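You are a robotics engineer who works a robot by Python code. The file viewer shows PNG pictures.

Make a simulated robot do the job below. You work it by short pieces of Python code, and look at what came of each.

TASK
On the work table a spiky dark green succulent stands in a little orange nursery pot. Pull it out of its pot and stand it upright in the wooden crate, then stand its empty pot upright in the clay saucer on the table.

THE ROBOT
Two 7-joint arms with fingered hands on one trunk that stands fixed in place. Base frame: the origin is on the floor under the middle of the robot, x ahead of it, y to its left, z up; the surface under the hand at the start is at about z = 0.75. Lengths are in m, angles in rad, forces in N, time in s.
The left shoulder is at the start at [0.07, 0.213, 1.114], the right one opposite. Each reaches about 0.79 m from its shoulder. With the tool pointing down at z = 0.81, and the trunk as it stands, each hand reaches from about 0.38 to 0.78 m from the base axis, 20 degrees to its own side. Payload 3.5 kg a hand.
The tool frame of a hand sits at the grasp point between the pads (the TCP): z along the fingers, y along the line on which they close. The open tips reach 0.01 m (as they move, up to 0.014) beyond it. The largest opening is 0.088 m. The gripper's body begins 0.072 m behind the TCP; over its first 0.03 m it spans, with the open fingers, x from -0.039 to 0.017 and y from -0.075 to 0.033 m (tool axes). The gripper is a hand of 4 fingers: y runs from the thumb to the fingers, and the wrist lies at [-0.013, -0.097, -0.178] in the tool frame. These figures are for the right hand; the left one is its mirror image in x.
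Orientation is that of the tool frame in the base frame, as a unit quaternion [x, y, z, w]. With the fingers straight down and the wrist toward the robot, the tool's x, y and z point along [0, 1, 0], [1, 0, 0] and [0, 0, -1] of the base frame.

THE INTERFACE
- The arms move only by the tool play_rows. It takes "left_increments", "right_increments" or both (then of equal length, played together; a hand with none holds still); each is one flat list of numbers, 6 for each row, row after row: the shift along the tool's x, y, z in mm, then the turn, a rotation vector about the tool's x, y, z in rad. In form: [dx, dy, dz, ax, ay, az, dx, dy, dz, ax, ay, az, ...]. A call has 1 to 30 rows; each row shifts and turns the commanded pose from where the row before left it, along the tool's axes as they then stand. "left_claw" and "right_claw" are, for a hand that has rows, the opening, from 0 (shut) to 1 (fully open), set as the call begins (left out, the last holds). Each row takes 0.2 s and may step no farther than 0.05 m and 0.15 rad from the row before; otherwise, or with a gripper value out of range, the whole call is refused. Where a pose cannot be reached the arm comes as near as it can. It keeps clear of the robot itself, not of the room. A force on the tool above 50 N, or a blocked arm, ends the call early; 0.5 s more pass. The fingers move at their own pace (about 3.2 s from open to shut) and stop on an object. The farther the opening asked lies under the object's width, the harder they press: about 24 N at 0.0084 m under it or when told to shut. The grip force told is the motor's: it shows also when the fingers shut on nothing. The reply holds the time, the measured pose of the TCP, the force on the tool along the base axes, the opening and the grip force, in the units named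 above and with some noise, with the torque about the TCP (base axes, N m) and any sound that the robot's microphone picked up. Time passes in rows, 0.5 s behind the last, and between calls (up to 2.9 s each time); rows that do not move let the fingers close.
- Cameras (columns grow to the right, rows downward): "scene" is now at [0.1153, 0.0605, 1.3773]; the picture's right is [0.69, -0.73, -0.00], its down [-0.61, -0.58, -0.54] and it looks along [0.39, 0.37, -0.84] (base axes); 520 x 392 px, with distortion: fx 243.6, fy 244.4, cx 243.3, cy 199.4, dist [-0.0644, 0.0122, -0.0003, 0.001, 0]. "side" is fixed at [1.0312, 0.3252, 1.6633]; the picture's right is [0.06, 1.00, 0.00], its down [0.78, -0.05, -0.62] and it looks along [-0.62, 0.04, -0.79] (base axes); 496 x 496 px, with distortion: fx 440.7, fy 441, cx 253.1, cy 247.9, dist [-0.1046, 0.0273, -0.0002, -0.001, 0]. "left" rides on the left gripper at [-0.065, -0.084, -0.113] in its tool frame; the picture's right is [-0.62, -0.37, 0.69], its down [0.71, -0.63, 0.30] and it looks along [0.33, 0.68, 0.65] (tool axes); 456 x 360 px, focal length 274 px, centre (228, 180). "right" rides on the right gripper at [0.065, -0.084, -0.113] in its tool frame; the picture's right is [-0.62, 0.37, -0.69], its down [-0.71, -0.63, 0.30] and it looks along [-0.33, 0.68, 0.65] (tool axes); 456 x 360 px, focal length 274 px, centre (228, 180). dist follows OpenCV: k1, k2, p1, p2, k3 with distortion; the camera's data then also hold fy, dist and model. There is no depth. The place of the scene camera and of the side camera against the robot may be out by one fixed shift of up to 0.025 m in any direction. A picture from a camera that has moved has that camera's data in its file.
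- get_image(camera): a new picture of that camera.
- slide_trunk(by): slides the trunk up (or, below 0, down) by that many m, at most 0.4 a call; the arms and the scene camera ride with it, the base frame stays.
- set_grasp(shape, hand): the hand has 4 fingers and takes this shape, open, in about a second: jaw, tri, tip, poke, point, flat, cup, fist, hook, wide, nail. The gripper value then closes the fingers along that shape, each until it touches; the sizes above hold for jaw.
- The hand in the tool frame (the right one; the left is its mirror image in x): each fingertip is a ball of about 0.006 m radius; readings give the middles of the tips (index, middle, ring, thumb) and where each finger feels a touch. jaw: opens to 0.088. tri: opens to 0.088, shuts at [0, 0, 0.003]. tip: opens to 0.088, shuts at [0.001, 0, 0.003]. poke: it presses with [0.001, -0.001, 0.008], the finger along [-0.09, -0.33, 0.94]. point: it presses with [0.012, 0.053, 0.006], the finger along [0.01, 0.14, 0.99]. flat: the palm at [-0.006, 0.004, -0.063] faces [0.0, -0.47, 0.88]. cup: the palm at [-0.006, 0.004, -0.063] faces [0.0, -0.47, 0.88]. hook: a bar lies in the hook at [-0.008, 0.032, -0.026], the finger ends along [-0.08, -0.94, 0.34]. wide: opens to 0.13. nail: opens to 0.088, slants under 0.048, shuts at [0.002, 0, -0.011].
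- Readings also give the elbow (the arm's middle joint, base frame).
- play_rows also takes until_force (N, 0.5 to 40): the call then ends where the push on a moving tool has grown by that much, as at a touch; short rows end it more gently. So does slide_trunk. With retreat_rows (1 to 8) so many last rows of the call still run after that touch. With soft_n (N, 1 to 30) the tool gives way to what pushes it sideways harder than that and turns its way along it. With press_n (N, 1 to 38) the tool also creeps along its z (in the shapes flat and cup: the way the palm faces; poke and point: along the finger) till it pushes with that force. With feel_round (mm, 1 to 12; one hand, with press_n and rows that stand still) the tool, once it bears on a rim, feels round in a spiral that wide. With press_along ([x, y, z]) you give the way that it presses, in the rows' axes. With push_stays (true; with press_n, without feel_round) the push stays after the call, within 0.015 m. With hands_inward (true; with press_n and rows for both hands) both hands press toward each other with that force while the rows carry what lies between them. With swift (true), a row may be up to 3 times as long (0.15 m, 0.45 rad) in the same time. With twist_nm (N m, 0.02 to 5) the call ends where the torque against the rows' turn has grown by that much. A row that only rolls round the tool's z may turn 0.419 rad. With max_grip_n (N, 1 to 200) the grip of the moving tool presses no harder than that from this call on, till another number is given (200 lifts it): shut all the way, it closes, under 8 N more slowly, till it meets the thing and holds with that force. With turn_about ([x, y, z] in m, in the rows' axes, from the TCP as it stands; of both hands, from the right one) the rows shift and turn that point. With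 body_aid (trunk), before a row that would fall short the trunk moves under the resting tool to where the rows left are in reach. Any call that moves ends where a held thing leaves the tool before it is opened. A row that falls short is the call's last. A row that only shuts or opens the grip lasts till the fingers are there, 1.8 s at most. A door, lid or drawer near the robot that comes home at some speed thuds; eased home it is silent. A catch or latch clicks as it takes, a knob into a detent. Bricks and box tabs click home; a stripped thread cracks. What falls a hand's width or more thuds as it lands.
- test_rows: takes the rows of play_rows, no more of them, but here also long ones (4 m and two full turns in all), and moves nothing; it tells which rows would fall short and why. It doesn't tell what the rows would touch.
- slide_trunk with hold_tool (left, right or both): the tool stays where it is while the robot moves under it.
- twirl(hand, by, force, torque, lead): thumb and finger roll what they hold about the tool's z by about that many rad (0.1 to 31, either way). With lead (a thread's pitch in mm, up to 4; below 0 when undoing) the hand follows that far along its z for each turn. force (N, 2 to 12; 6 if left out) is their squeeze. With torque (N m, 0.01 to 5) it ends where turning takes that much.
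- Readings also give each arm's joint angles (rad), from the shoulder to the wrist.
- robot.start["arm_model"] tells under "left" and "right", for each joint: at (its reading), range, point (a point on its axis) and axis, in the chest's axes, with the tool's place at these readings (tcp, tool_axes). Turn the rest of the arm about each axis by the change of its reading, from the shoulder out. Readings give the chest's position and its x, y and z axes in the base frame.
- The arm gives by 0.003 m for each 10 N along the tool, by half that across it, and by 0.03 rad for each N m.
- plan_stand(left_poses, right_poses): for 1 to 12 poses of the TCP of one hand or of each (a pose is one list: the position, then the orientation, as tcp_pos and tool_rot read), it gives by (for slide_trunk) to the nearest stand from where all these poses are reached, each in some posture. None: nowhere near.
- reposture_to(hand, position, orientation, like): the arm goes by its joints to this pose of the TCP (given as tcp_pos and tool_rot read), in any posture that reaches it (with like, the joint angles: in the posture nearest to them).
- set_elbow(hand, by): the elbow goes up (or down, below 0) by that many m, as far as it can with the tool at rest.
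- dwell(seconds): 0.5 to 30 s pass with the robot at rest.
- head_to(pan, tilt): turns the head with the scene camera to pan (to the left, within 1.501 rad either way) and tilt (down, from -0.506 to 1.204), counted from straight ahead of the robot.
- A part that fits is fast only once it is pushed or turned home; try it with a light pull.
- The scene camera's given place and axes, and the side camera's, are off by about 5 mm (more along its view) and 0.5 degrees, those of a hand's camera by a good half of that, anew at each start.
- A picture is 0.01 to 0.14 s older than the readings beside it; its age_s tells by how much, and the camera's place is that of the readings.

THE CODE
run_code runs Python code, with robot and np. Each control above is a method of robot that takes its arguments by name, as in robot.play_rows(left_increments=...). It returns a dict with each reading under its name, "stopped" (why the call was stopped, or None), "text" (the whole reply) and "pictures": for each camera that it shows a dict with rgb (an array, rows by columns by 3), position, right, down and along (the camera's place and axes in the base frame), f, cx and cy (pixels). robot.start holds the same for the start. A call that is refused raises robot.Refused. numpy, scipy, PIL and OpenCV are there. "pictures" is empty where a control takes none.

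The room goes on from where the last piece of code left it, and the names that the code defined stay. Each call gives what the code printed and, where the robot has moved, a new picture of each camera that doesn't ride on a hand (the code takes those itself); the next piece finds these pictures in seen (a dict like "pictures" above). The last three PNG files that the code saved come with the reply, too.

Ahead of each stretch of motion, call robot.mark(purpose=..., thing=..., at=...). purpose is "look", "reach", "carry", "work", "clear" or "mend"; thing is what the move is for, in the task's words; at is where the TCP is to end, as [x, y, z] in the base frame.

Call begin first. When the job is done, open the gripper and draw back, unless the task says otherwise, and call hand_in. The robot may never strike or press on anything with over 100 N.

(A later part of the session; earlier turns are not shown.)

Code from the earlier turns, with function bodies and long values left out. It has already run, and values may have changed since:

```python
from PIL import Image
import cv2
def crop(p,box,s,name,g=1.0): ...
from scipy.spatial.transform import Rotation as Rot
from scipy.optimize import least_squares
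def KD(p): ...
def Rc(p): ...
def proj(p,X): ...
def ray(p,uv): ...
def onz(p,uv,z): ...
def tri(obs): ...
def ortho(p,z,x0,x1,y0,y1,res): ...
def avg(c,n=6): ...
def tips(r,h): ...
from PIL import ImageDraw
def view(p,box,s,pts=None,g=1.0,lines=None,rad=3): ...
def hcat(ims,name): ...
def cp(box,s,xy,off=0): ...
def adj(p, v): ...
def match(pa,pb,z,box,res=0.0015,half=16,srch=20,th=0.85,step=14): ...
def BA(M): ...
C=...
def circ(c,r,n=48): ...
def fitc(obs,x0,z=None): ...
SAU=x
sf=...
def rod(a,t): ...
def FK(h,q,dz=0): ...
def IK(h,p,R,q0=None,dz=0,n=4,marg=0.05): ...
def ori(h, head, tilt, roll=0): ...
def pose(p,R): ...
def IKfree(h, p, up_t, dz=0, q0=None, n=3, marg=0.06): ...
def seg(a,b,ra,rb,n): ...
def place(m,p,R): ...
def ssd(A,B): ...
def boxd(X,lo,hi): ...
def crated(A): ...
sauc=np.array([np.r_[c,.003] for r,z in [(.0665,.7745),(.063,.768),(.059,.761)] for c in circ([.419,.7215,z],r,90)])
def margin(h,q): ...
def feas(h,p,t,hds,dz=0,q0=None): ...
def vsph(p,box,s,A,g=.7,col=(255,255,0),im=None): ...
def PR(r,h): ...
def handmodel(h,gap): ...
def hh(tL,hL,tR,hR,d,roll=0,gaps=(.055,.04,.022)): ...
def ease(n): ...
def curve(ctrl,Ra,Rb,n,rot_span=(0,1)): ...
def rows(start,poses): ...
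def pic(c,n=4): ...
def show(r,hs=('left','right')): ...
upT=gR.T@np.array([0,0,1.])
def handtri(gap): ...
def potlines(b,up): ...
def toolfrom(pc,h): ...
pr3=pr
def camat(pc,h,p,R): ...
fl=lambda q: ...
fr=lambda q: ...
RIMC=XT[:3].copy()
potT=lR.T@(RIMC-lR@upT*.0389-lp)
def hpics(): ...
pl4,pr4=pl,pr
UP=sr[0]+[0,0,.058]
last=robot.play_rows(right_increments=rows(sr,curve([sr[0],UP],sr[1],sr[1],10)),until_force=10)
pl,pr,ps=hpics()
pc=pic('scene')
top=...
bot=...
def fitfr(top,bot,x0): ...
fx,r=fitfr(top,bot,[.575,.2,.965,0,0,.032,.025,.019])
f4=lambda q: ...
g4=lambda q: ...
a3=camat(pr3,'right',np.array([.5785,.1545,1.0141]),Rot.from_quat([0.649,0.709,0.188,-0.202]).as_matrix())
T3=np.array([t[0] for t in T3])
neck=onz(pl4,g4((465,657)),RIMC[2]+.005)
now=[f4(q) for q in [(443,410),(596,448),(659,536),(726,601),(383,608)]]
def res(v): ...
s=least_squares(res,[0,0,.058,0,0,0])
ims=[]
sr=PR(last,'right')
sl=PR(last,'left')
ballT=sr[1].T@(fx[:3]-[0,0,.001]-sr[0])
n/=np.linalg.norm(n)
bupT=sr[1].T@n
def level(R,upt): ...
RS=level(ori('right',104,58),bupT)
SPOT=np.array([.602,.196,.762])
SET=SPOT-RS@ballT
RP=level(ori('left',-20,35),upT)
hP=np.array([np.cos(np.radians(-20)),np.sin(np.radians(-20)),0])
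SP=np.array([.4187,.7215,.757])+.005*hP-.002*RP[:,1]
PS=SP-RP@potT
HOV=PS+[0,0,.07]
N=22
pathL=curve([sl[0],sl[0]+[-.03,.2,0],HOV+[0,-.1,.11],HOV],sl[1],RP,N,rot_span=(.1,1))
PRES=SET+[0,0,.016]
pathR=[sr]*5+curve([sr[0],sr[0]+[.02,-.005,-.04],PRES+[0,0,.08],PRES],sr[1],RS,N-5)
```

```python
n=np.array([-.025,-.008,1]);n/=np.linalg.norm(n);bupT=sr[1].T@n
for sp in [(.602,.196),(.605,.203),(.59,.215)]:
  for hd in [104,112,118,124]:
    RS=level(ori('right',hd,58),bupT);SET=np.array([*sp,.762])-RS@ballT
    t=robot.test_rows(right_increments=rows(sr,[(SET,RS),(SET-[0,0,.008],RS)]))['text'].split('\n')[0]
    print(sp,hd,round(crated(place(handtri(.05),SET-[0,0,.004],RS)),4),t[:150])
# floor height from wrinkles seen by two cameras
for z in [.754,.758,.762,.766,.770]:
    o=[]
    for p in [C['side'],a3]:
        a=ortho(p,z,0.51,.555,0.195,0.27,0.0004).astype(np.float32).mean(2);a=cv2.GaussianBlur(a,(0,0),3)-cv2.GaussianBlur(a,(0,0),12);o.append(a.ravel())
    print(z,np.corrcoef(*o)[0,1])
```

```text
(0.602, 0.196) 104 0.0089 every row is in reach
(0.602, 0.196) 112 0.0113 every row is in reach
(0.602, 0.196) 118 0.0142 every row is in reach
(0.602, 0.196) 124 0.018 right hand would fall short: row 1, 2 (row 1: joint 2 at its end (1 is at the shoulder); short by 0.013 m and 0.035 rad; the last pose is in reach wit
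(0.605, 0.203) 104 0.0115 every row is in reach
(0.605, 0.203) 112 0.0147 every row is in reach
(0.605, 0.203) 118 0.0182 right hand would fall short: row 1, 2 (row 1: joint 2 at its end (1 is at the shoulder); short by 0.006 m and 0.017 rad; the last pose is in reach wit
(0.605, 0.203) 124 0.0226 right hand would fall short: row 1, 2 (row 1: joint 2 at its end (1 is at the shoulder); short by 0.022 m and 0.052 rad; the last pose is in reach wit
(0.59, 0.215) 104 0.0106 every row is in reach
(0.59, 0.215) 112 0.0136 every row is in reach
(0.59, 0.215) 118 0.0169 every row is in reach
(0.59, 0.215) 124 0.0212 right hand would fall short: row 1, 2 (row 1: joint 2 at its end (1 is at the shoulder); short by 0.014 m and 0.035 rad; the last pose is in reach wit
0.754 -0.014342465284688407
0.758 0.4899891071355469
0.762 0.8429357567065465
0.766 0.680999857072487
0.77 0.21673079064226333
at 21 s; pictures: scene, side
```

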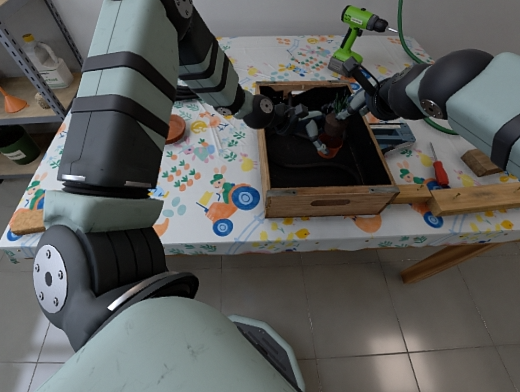

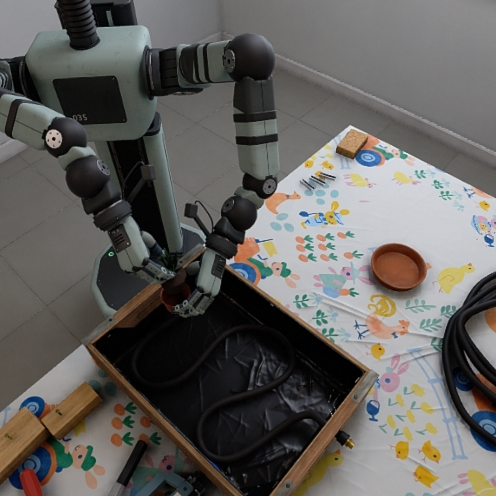

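```python
RS=level(ori('right',113,58),bupT);SPOT=np.array([.596,.206,.763]);SET=SPOT-RS@ballT;PRES=SET+[0,0,.015]
pathR=[sr]*5+curve([sr[0],sr[0]+[.015,0,-.04],PRES+[0,0,.08],PRES],sr[1],RS,N-5)
print(min(ssd(np.vstack([place(handmodel('left',.05),p,R),np.r_[p+R@potT+[0,0,.02],.032]]),np.vstack([place(handtri(.015),p2,R2),np.r_[p2+R2@ballT+[0,0,.018],.028]])) for (p,R),(p2,R2) in list(zip(pathL,pathR))[4:]))
t=robot.test_rows(left_increments=rows(sl,pathL+[pathL[-1]]),right_increments=rows(sr,pathR+[(SET-[0,0,.008],RS)]))['text'];print(t)
if t.startswith('every'):
    robot.mark(purpose='carry',thing='succulent',at=list(map(float,SET)))
    last=robot.play_rows(left_increments=rows(sl,pathL),right_increments=rows(sr,pathR));show(last);print(PRES,HOV)
    pl,pr,ps=hpics();pc=pic('scene')
    rp,rR=PR(last,'right');lp,lR=PR(last,'left')
    b=rp+rR@ballT
    Lb=[circ(b,.0205),circ(b+[0,0,.031],.025),circ([*b[:2],.763],.0205)]
    view(pl,(0,0,456,360),3,g=.6,lines=potlines(lp+lR@potT,lR@upT)[:2]+[circ(SAU[:3],SAU[3]),circ([.4183,.7214,.7599],.0542)]).save('a.png')
    view(pr,(0,0,456,360),3,g=.5,lines=Lb).save('b.png')
    hcat([view(ps,(110,230,250,370),6,g=.6,lines=Lb),view(pc,(280,110,400,220),7,g=.6,lines=Lb)],'c.png')
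```

```text
0.04397402458649449
every row is in reach
left fingertips at the last pose, as now bent (base frame): [[0.436, 0.744, 0.863], [0.428, 0.746, 0.851], [0.417, 0.747, 0.841], [0.413, 0.69, 0.858]]
right fingertips at the last pose, as now bent (base frame): [[0.609, 0.218, 0.807], [0.608, 0.202, 0.799], [0.616, 0.16, 0.842], [0.586, 0.2, 0.805]]
t 25.5 stopped stopped in row 22 (right hand): the held thing left the tool; the commanded pose is now the measured one
left_tcp_pos: [0.4238, 0.7211, 0.8612]
left_tool_rot: [0.152, 0.873, -0.077, 0.456]
left_contact_force: [0.3, 0.3, -0.3]
left_wrist_torque: [-0.02, -0.01, -0.02]
left_finger_gap: 0.0463
left_finger_force: 9.7
left_shape: jaw
left_fingertips: [[-0.0048, 0.0262, 0.0027], [0.0089, 0.0251, 0.003], [0.0223, 0.022, 0.0001], [-0.0005, -0.0333, 0.0027]]
left_touch: [[-0.0049, 0.0229, 0.0027], [0.0093, 0.021, 0.0024], [0.021, 0.0181, 0.0021], [-0.0015, -0.0293, 0.0033]]
left_joint angles: [2.466, 1.332, -0.661, 1.096, -0.675, 0.023, 0.356]
left_elbow: [0.1211, 0.5029, 1.1392]
right_tcp_pos: [0.6006, 0.2057, 0.8293]
right_tool_rot: [0.534, 0.8, 0.14, -0.235]
right_contact_force: [0.0, -0.1, -0.1]
right_wrist_torque: [-0.01, -0.02, -0.03]
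right_finger_gap: 0.0089
right_finger_force: 0.0
right_shape: tri
right_fingertips: [[0.0063, 0.0093, 0.003], [-0.0081, 0.006, 0.0036], [-0.0213, -0.0044, -0.053], [-0.0001, -0.0097, 0.0012]]
right_joint angles: [1.555, -0.309, 0.846, 0.625, 0.216, -0.337, -0.3]
right_elbow: [0.3447, -0.0995, 1.0927]
left joints allow a turn about the tool's z of: [0.175, -1.396]
right joints allow a turn about the tool's z of: [0.175, -0.349]
chest position: [0.0028, 0.0032, 1.1139]
stopped in row 22 (right hand): the held thing left the tool; the commanded pose is now the measured one
[0.6014 0.2039 0.8292] [0.4259 0.7216 0.8565]
at 26 s; pictures: scene, side, a.png, b.png, c.png
```

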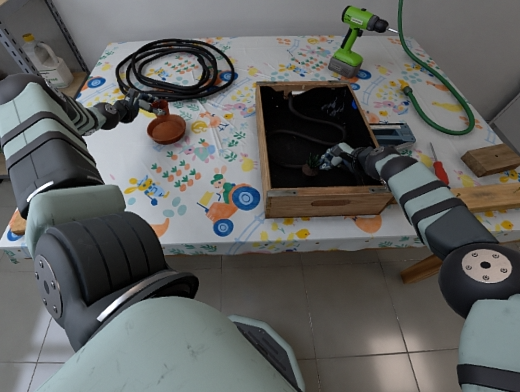

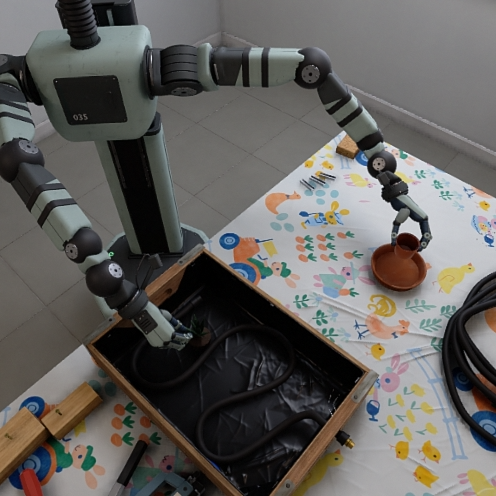

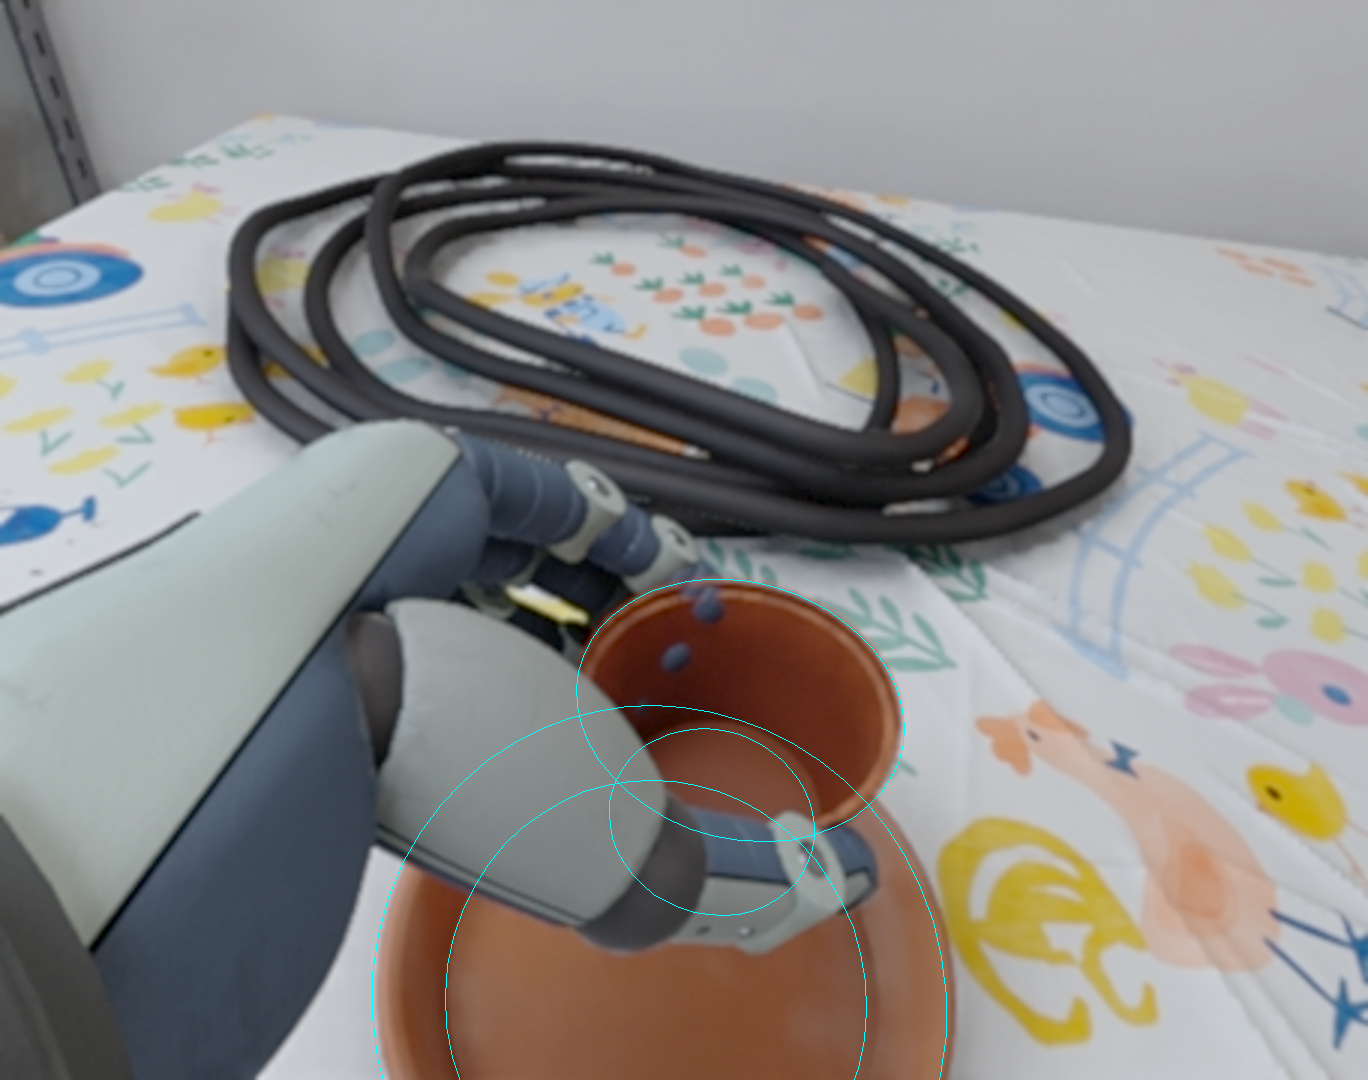

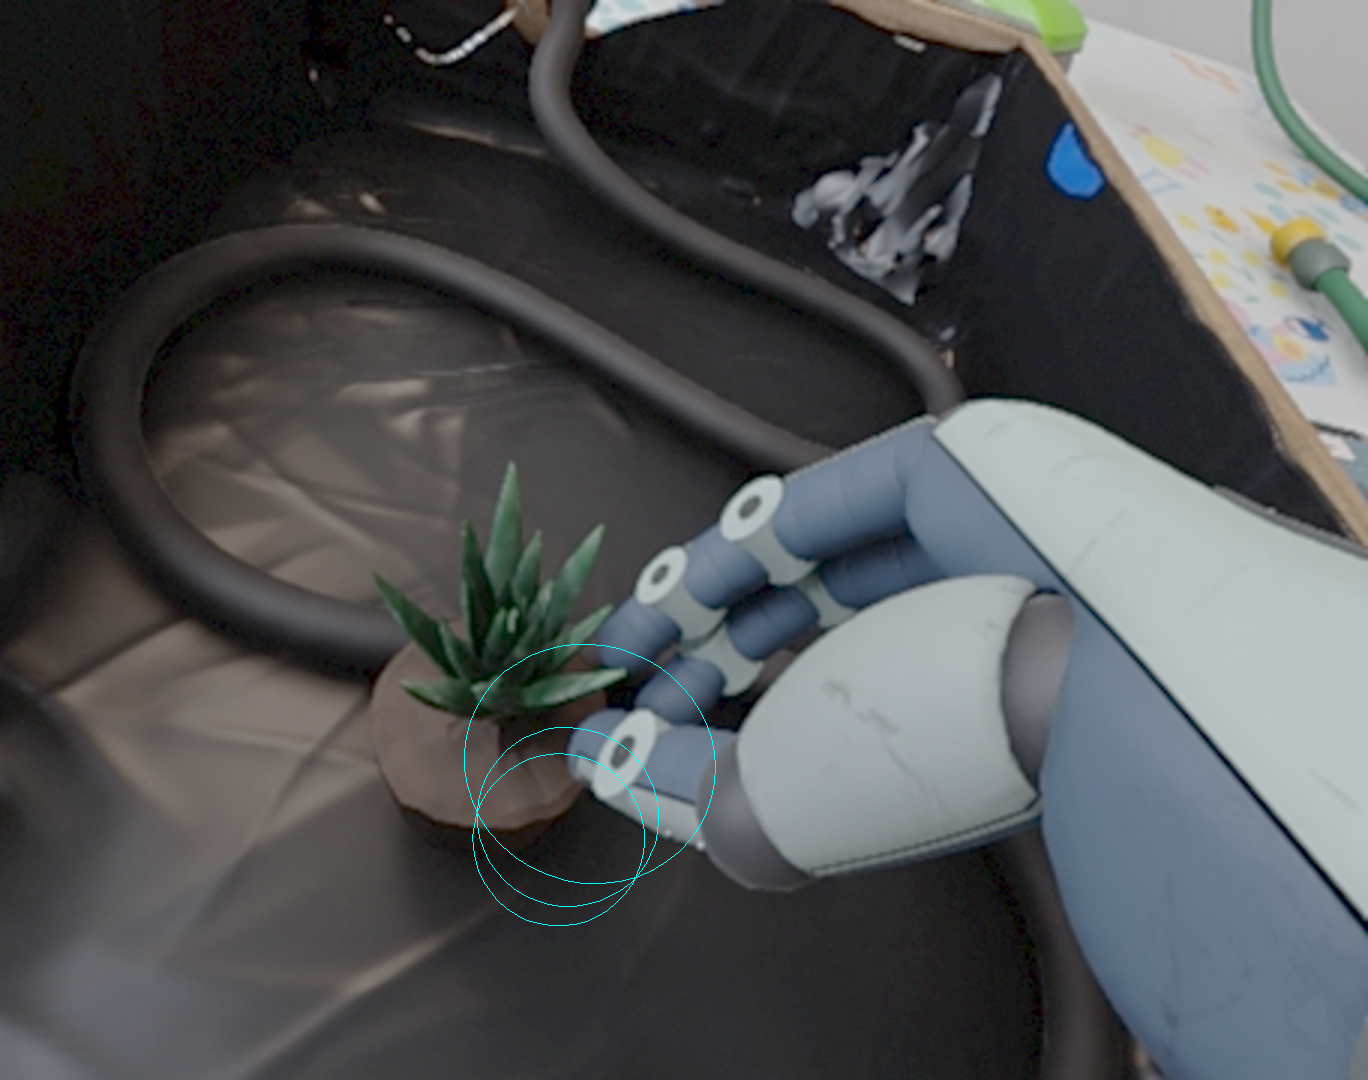

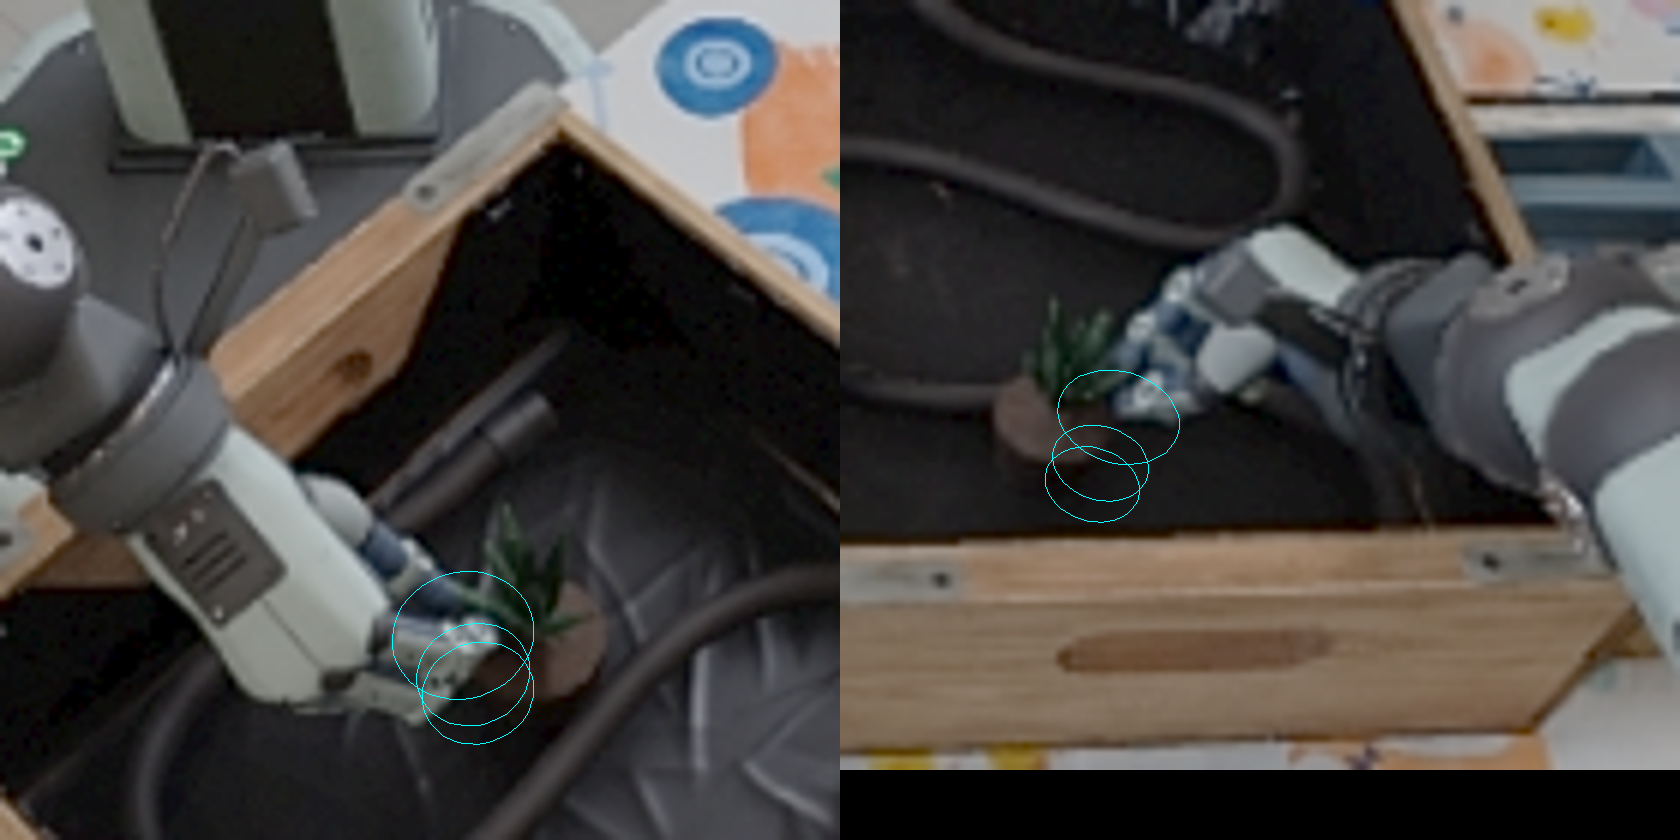

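```python
pl7,pr7,ps7,pc7,last7=pl,pr,ps,pc,last
f3=lambda q:cp((0,0),3,q)
top=[(pr,f3(q),1) for q in [(410,643),(382,672),(371,715),(378,765),(402,805),(445,824),(505,829),(555,815),(580,790),(606,700)]]+[(ps,cp((110,230),6,q),.3) for q in [(575,585),(600,610),(607,640),(595,675),(565,698),(535,702)]]+[(pc,cp((280,110),7,q,840),.2) for q in [(1020,378),(996,405),(997,435),(1025,460),(1060,465)]]
def res(v):
    n=np.array([v[3],v[4],1]);n/=np.linalg.norm(n);o=[]
    for p,uv,w in top:
        d=ray(p,uv);X=p['position']+d*((v[:3]-p['position'])@n)/(d@n);o.append(w*(np.linalg.norm(X-v[:3])-.025))
    return o
s=least_squares(res,[.595,.23,.794,0,0],x_scale=[.01]*3+[.3,.3]);print('soil edge centre, tilt',s.x,(s.fun*1000).round(1));TOPC=s.x[:3]
tipsNow=[f3(q) for q in [(512,459),(605,522),(615,603),(630,672),(372,570)]]
def res(v):
    Q=Rot.from_rotvec(v[3:]).as_matrix();T=lambda X:(X-RIMC)@Q.T+v[:3];n=Q[:,2];c=T(RIMC+[0,0,-.002]);o=[]
    for p,uv,w in top:
        d=ray(p,uv);X=p['position']+d*((c-p['position'])@n)/(d@n);o.append(1500*w*(np.linalg.norm(X-c)-.025))
    return np.r_[(proj(pr,T(T3))-tipsNow).ravel(),o]
s=least_squares(res,[*TOPC,0,0,.3]);print(s.x,s.fun.round(1),'up',Rot.from_rotvec(s.x[3:]).apply([0,0,1]))
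print(tips(last,'right'))
Lb=[circ(TOPC,.025),circ([*TOPC[:2],.763],.0205),np.array([[*TOPC[:2],.763],[*TOPC[:2],.85]])]
hcat([view(pr,(100,135,250,305),6,g=.4),view(pr,(100,135,250,305),6,g=.4,lines=Lb)],'a.png')
hcat([view(ps,(165,300,235,370),11,g=.45,lines=Lb),view(pc,(285,135,345,195),12,g=.45,lines=Lb)],'b.png')
```

```text
soil edge centre, tilt [ 0.59    0.2321  0.7926 -0.0567 -0.0598] [ 0.1  0.7 -0.   0.   0.7 -0.3 -0.3  0.7  0.2  0.6  0.1 -0.   0.2  0.5
  0.5  0.1 -0.2  0.   0.4  0.3 -0.2]
[ 0.5894  0.2312  0.7972  0.0198  0.0078 -0.1285] [-0.   0.6 -1.4  1.7 -0.7  0.9  1.  -0.9  0.1 -0.7 -0.   0.6 -0.3  0.1
  1.6  0.2 -0.   0.9 -0.2  0.4 -0.4  0.1  0.7  1.3  1.3  0.6 -0.3  0.2
  1.2  1.3  0.4] up [ 0.0065 -0.0202  0.9998]
[[0.6065 0.2157 0.8298]
 [0.6079 0.2034 0.8218]
 [0.6154 0.162  0.8633]
 [0.5914 0.2024 0.8285]]
at 26 s; pictures: a.png, b.png
```

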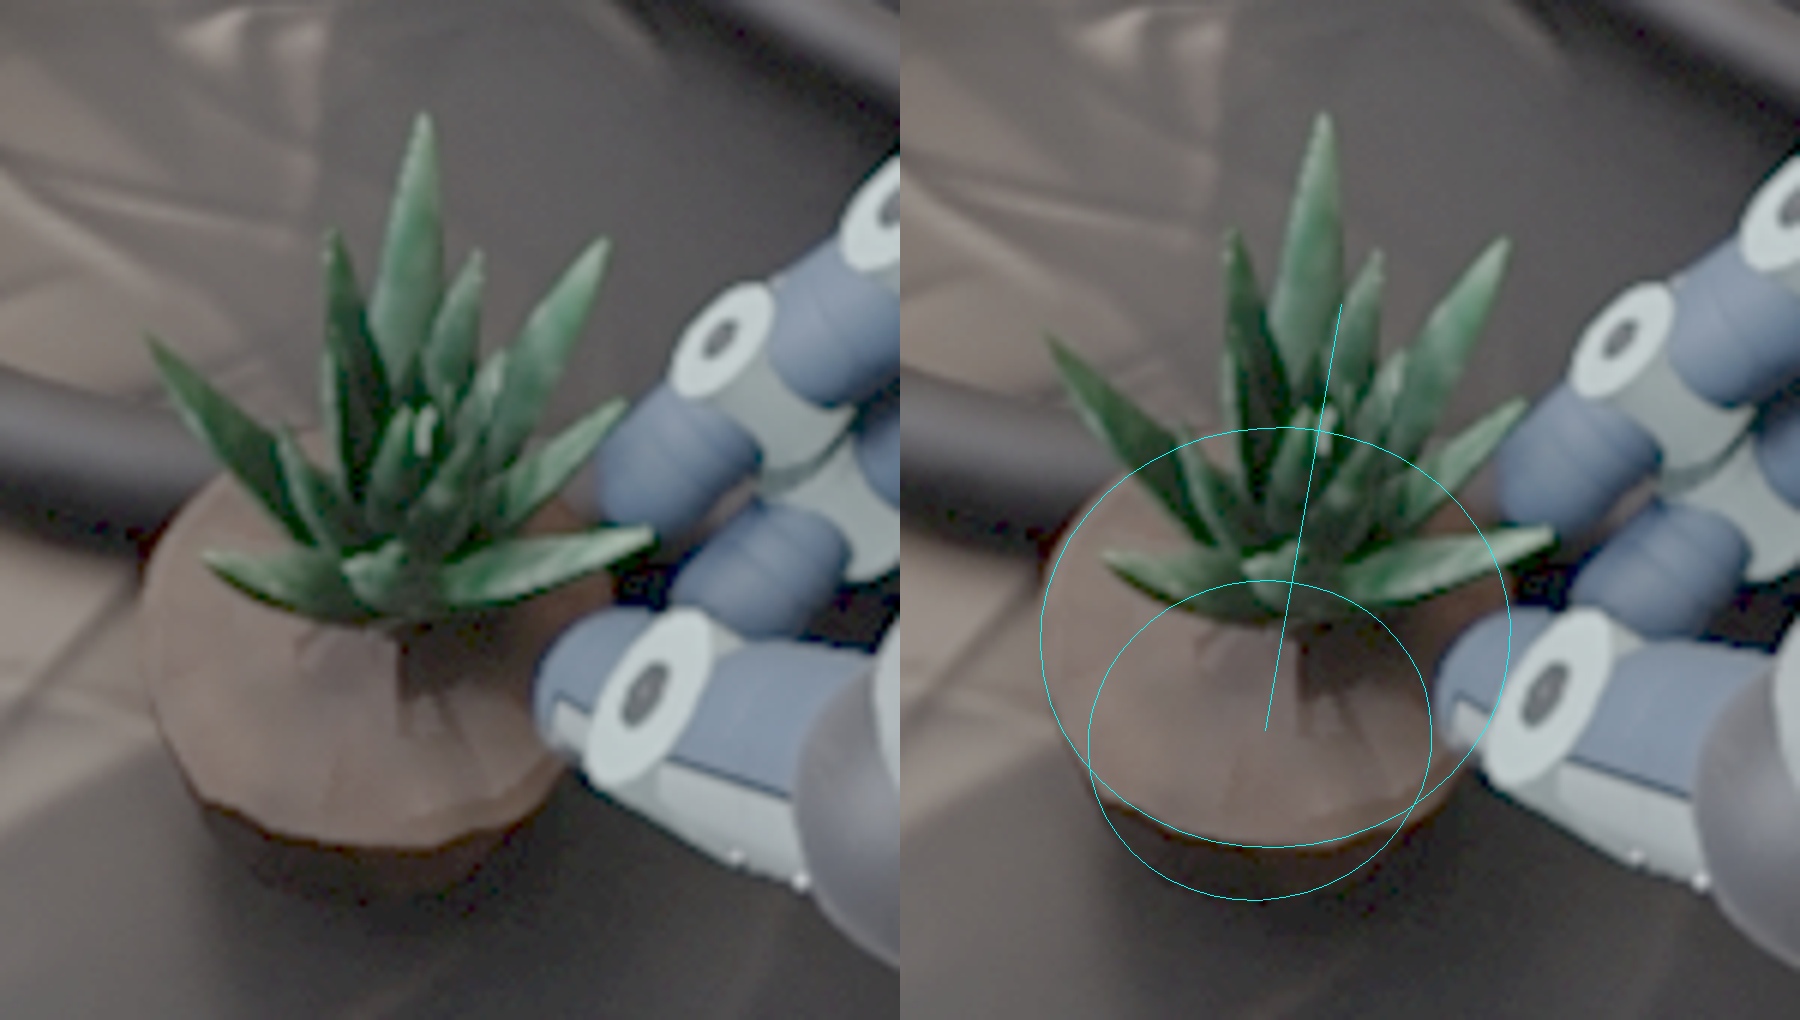

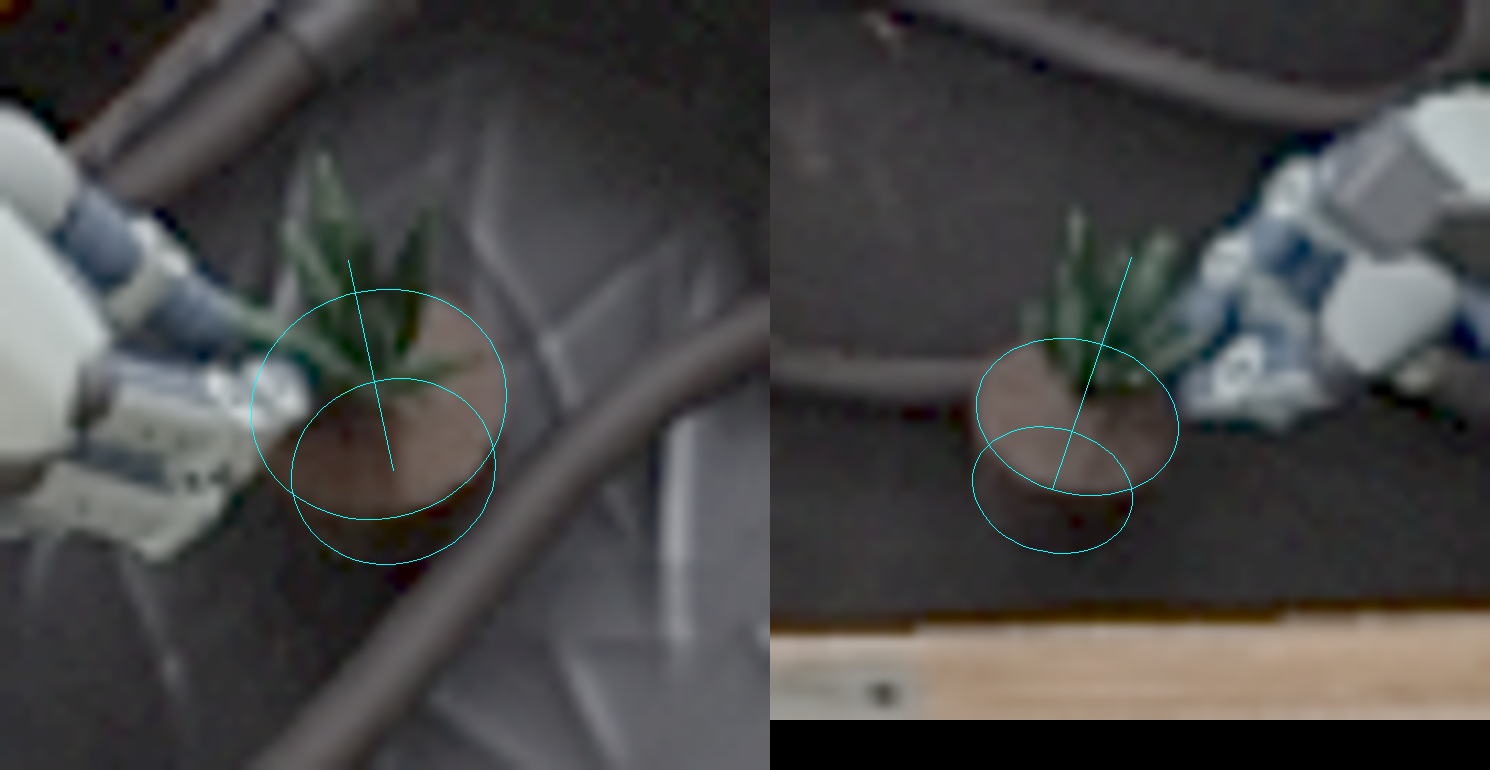

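```python
sr_=[(C['side'],cp((360,230),10,q)) for q in [(340,130),(200,175),(125,270),(115,360),(180,480),(300,565),(430,592),(560,560),(650,460),(665,370),(600,240),(470,155)]]+[(pl7,f3(q)) for q in [(381,940),(376,1000),(385,1060),(955,1000),(945,930),(915,850),(880,795),(405,865)]]
print(fitc(sr_,SAU))
print(fitc(sf+[(pl7,f3(q)) for q in [(445,1000),(453,945),(476,905),(450,1050)]],[.4183,.7214,.7599,.0542]))
view(pl7,(110,180,340,360),5,g=.9).save('a.png')
sr=PR(last,'right');sl=PR(last,'left')
back=-np.array([np.cos(np.radians(113)),np.sin(np.radians(113)),0])
OUT=np.array([.60,.10,1.0])
pathR=curve([sr[0],sr[0]+.045*back+[0,0,.05],OUT-[0,0,.06],OUT],sr[1],ori('right',100,62),11)
print([round(float(crated(place(handtri(.088),p,R))),3) for p,R in pathR])
PREP=PS+[0,0,.012]
pathL=curve([sl[0],PREP+[0,0,.03],PREP],sl[1],RP,11)
print(robot.test_rows(left_increments=rows(sl,pathL),right_increments=rows(sr,pathR))['text'])
```

```text
(array([0.4206, 0.7208, 0.7788, 0.0697]), array([ 1.1, -2. , -2. ,  0.1,  1.1,  2. ,  1. , -1.5, -2.8, -0.8,  1.2,
        1.4,  0.3,  0.4,  0.1, -0.8, -0.8,  0.1,  1.7, -0. ]))
(array([0.4184, 0.721 , 0.7603, 0.054 ]), array([ 0.3, -0.5,  0.6,  0.6, -0.8,  1.5,  0.3, -0.2, -0.1,  0.8, -1.3,
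        0.5,  0.1, -2.3,  0.6]))
[0.037, 0.041, 0.035, 0.026, 0.029, 0.044, 0.065, 0.085, 0.103, 0.117, 0.124]
every row is in reach
left fingertips at the last pose, as now bent (base frame): [[0.438, 0.744, 0.801], [0.431, 0.745, 0.789], [0.42, 0.746, 0.779], [0.416, 0.689, 0.797]]
right fingertips at the last pose, as now bent (base frame): [[0.607, 0.109, 1.0], [0.606, 0.096, 0.994], [0.601, 0.058, 1.033], [0.589, 0.099, 0.998]]
at 26 s; pictures: scene, side, a.png
```

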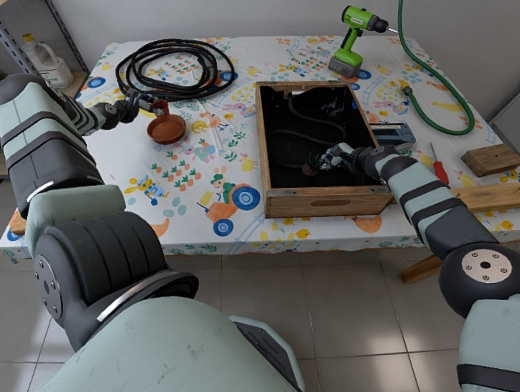

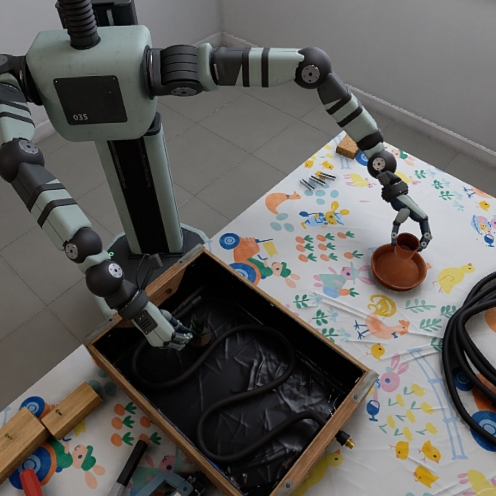

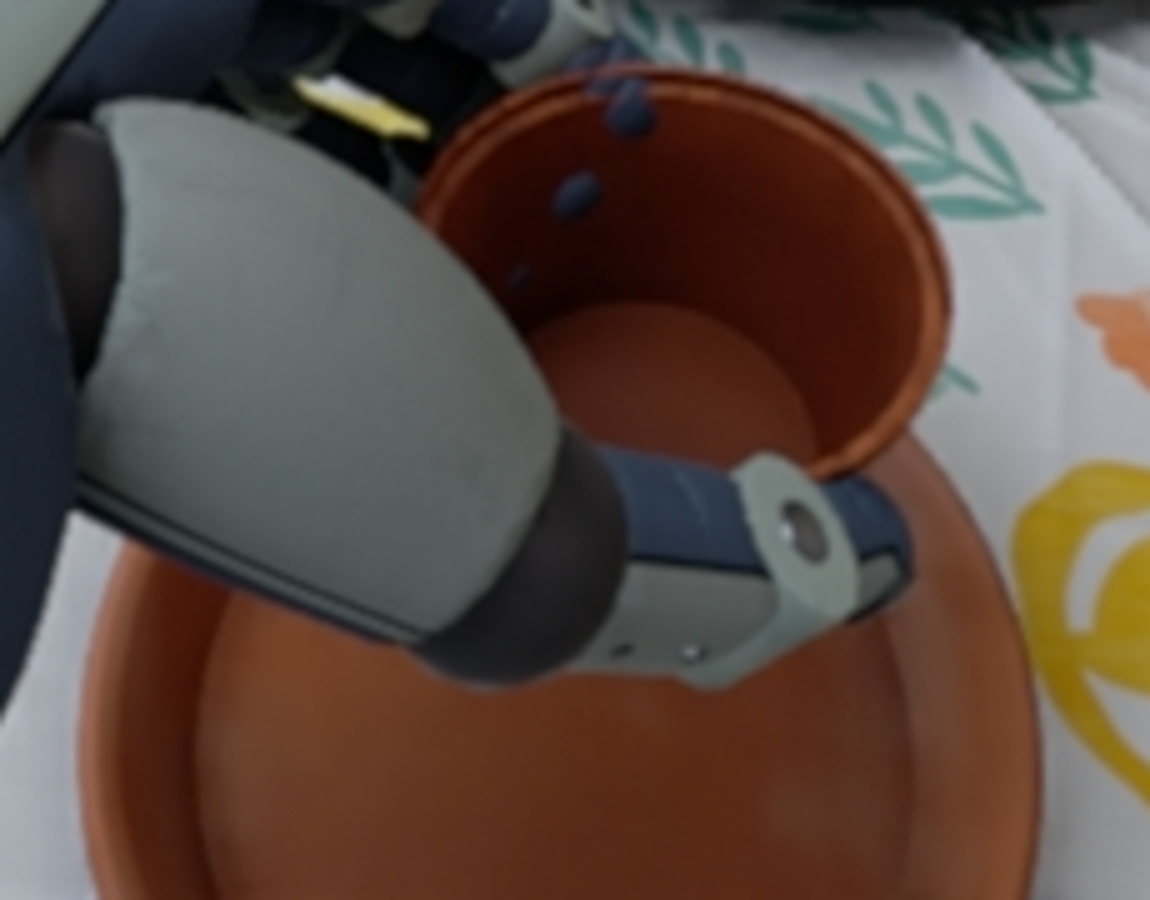

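```python
robot.mark(purpose='clear',thing='succulent',at=list(map(float,OUT)))
last=robot.play_rows(right_increments=rows(sr,pathR),right_claw=1.0);show(last)
pl,pr,ps=hpics();pc=pic('scene')
view(pr,(0,0,456,360),3,g=.5,lines=Lb).save('a.png')
hcat([view(ps,(165,300,235,370),11,g=.45,lines=Lb),view(pc,(285,135,345,195),12,g=.45,lines=Lb)],'b.png')
```

```text
t 28.2 stopped None
left_tcp_pos: [0.4236, 0.7209, 0.8615]
left_tool_rot: [0.152, 0.873, -0.077, 0.456]
left_contact_force: [0.1, 0.3, 0.5]
left_wrist_torque: [0.02, 0.0, 0.02]
left_finger_gap: 0.0463
left_finger_force: 10.0
left_shape: jaw
left_fingertips: [[-0.0048, 0.0262, 0.0027], [0.0089, 0.0251, 0.003], [0.0223, 0.022, 0.0001], [-0.0005, -0.0333, 0.0027]]
left_touch: [[-0.0045, 0.0234, 0.0039], [0.0083, 0.0209, 0.0035], [0.0213, 0.0176, 0.0023], [-0.0012, -0.0289, 0.0027]]
left_joint angles: [2.464, 1.333, -0.658, 1.093, -0.674, 0.021, 0.354]
left_elbow: [0.1162, 0.5037, 1.139]
right_tcp_pos: [0.5993, 0.1004, 1.0008]
right_tool_rot: [0.623, 0.743, 0.155, -0.188]
right_contact_force: [-0.2, -0.1, 0.1]
right_wrist_torque: [0.0, -0.01, 0.04]
right_finger_gap: 0.0881
right_finger_force: 0.0
right_shape: tri
right_fingertips: [[0.0066, 0.0498, 0.0022], [-0.006, 0.0507, 0.0028], [-0.0211, -0.0062, -0.0476], [-0.0002, -0.05, 0.0004]]
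right_joint angles: [2.114, 0.075, 0.969, 1.344, 0.471, -0.152, -0.054]
right_elbow: [0.3327, -0.2089, 1.253]
right joints allow a turn about the tool's z of: [0.698, -1.571]
chest position: [0.0025, 0.0027, 1.1138]
at 28 s; pictures: scene, side, a.png, b.png
```

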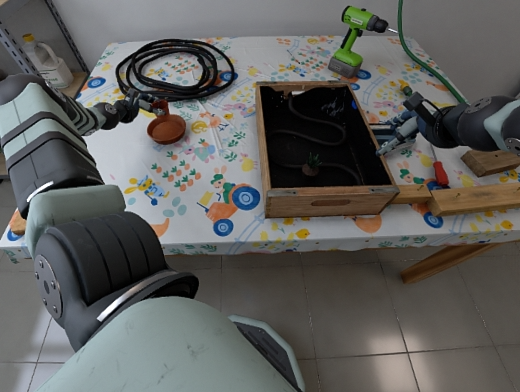

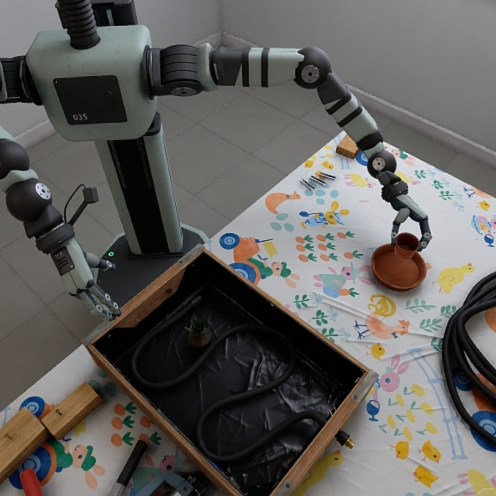

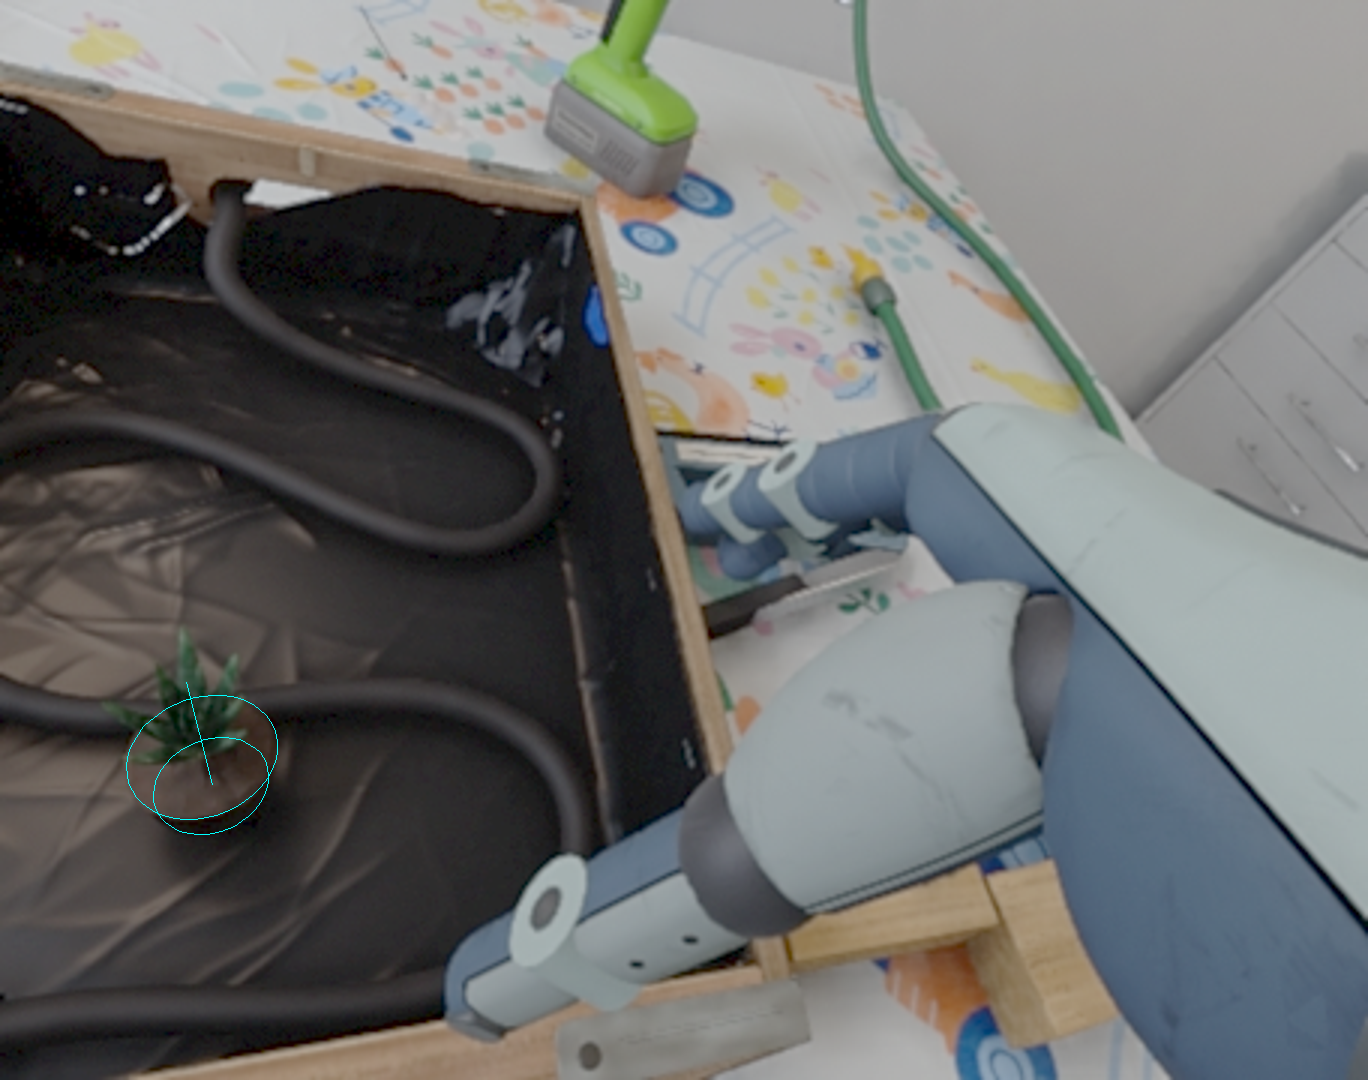

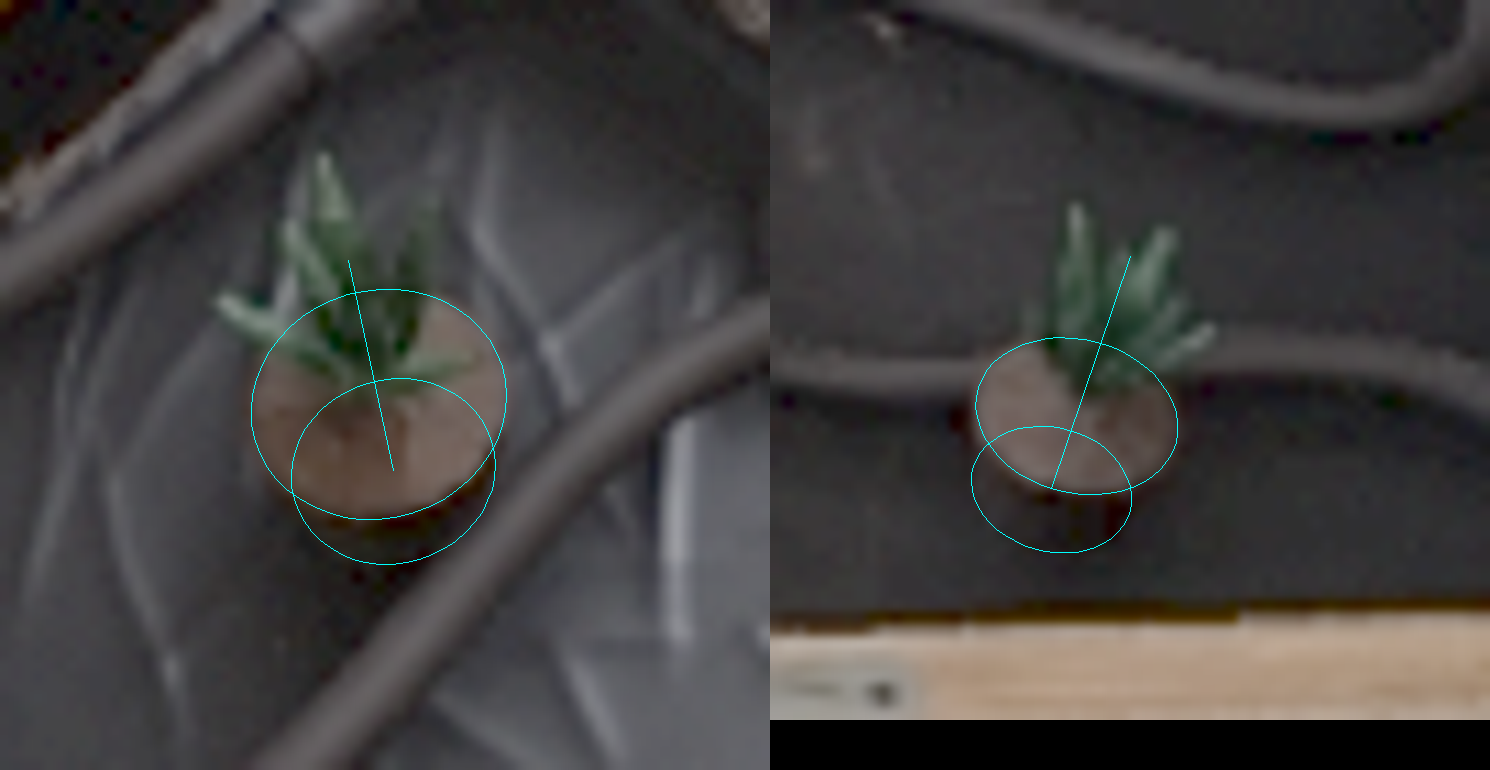

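```python
SP=np.array([.4192,.721,.757])+.008*hP-.003*RP[:,1];PS=SP-RP@potT;PREP=PS+[0,0,.013]
sl=PR(last,'left')
robot.mark(purpose='carry',thing='empty pot',at=list(map(float,PS)))
last=robot.play_rows(left_increments=rows(sl,curve([sl[0],PREP+[0,0,.03],PREP],sl[1],RP,6)));show(last,('left',));print(PREP)
if last['stopped'] is None and np.linalg.norm(last['left_contact_force'])<2.5:
    sl=PR(last,'left')
    last=robot.play_rows(left_increments=rows(sl,[(sl[0]-[0,0,.002*k],sl[1]) for k in range(1,11)]),until_force=2.0);show(last,('left',))
pl,pr,ps=hpics();pc=pic('scene');lp,lR=PR(last,'left');print('pot bottom',lp+lR@potT,lR@upT)
view(pl,(0,60,456,360),3,g=.7,lines=potlines(lp+lR@potT,lR@upT)[:2]).save('a.png')
hcat([view(ps,(360,205,440,305),9,g=.7),view(pc,(125,90,195,155),12,g=.7)],'b.png')
```

```text
t 30.6 stopped None
left_tcp_pos: [0.4278, 0.7196, 0.7993]
left_tool_rot: [0.153, 0.873, -0.081, 0.456]
left_contact_force: [0.3, 0.1, -0.3]
left_wrist_torque: [0.0, 0.02, -0.02]
left_finger_gap: 0.0439
left_finger_force: 9.1
left_shape: jaw
left_fingertips: [[-0.0057, 0.0262, 0.003], [0.0089, 0.0251, 0.003], [0.024, 0.0223, 0.0004], [-0.0006, -0.0329, 0.0019]]
left_touch: [[-0.0052, 0.0228, 0.0026], [0.009, 0.0213, 0.002], [0.0225, 0.0178, 0.0021], [-0.001, -0.0292, 0.002]]
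left_joint angles: [2.707, 1.773, -0.164, 0.984, -0.164, -0.223, -0.33]
left_elbow: [0.0693, 0.4993, 1.0431]
left joints allow a turn about the tool's z of: [0.349, -0.524]
chest position: [0.0036, 0.0023, 1.1141]
[0.4289 0.7192 0.7995]
t 32.9 stopped stopped in row 9 (left hand): the force on the tool changed by as much as was asked; the commanded pose now lies on the row's line, as far along as the tool got
left_tcp_pos: [0.4273, 0.7202, 0.7857]
left_tool_rot: [0.153, 0.873, -0.081, 0.456]
left_contact_force: [0.4, 0.8, 0.6]
left_wrist_torque: [0.0, 0.03, 0.02]
left_finger_gap: 0.0439
left_finger_force: 10.2
left_shape: jaw
left_fingertips: [[-0.0057, 0.0262, 0.003], [0.0089, 0.0251, 0.003], [0.024, 0.0223, 0.0004], [-0.0006, -0.0329, 0.0019]]
left_touch: [[-0.0062, 0.023, 0.0032], [0.0097, 0.0215, 0.002], [0.0221, 0.0172, 0.0018], [-0.0004, -0.0289, 0.0023]]
left_joint angles: [2.793, 1.815, -0.204, 0.949, -0.136, -0.239, -0.384]
left_elbow: [0.0709, 0.5002, 1.0299]
left joints allow a turn about the tool's z of: [0.175, -0.524]
chest position: [0.0035, 0.0022, 1.114]
stopped in row 9 (left hand): the force on the tool changed by as much as was asked; the commanded pose now lies on the row's line, as far along as the tool got
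pot bottom [0.4241 0.7164 0.7562] [0.0006 0.0019 1.    ]
at 33 s; pictures: scene, side, a.png, b.png
```

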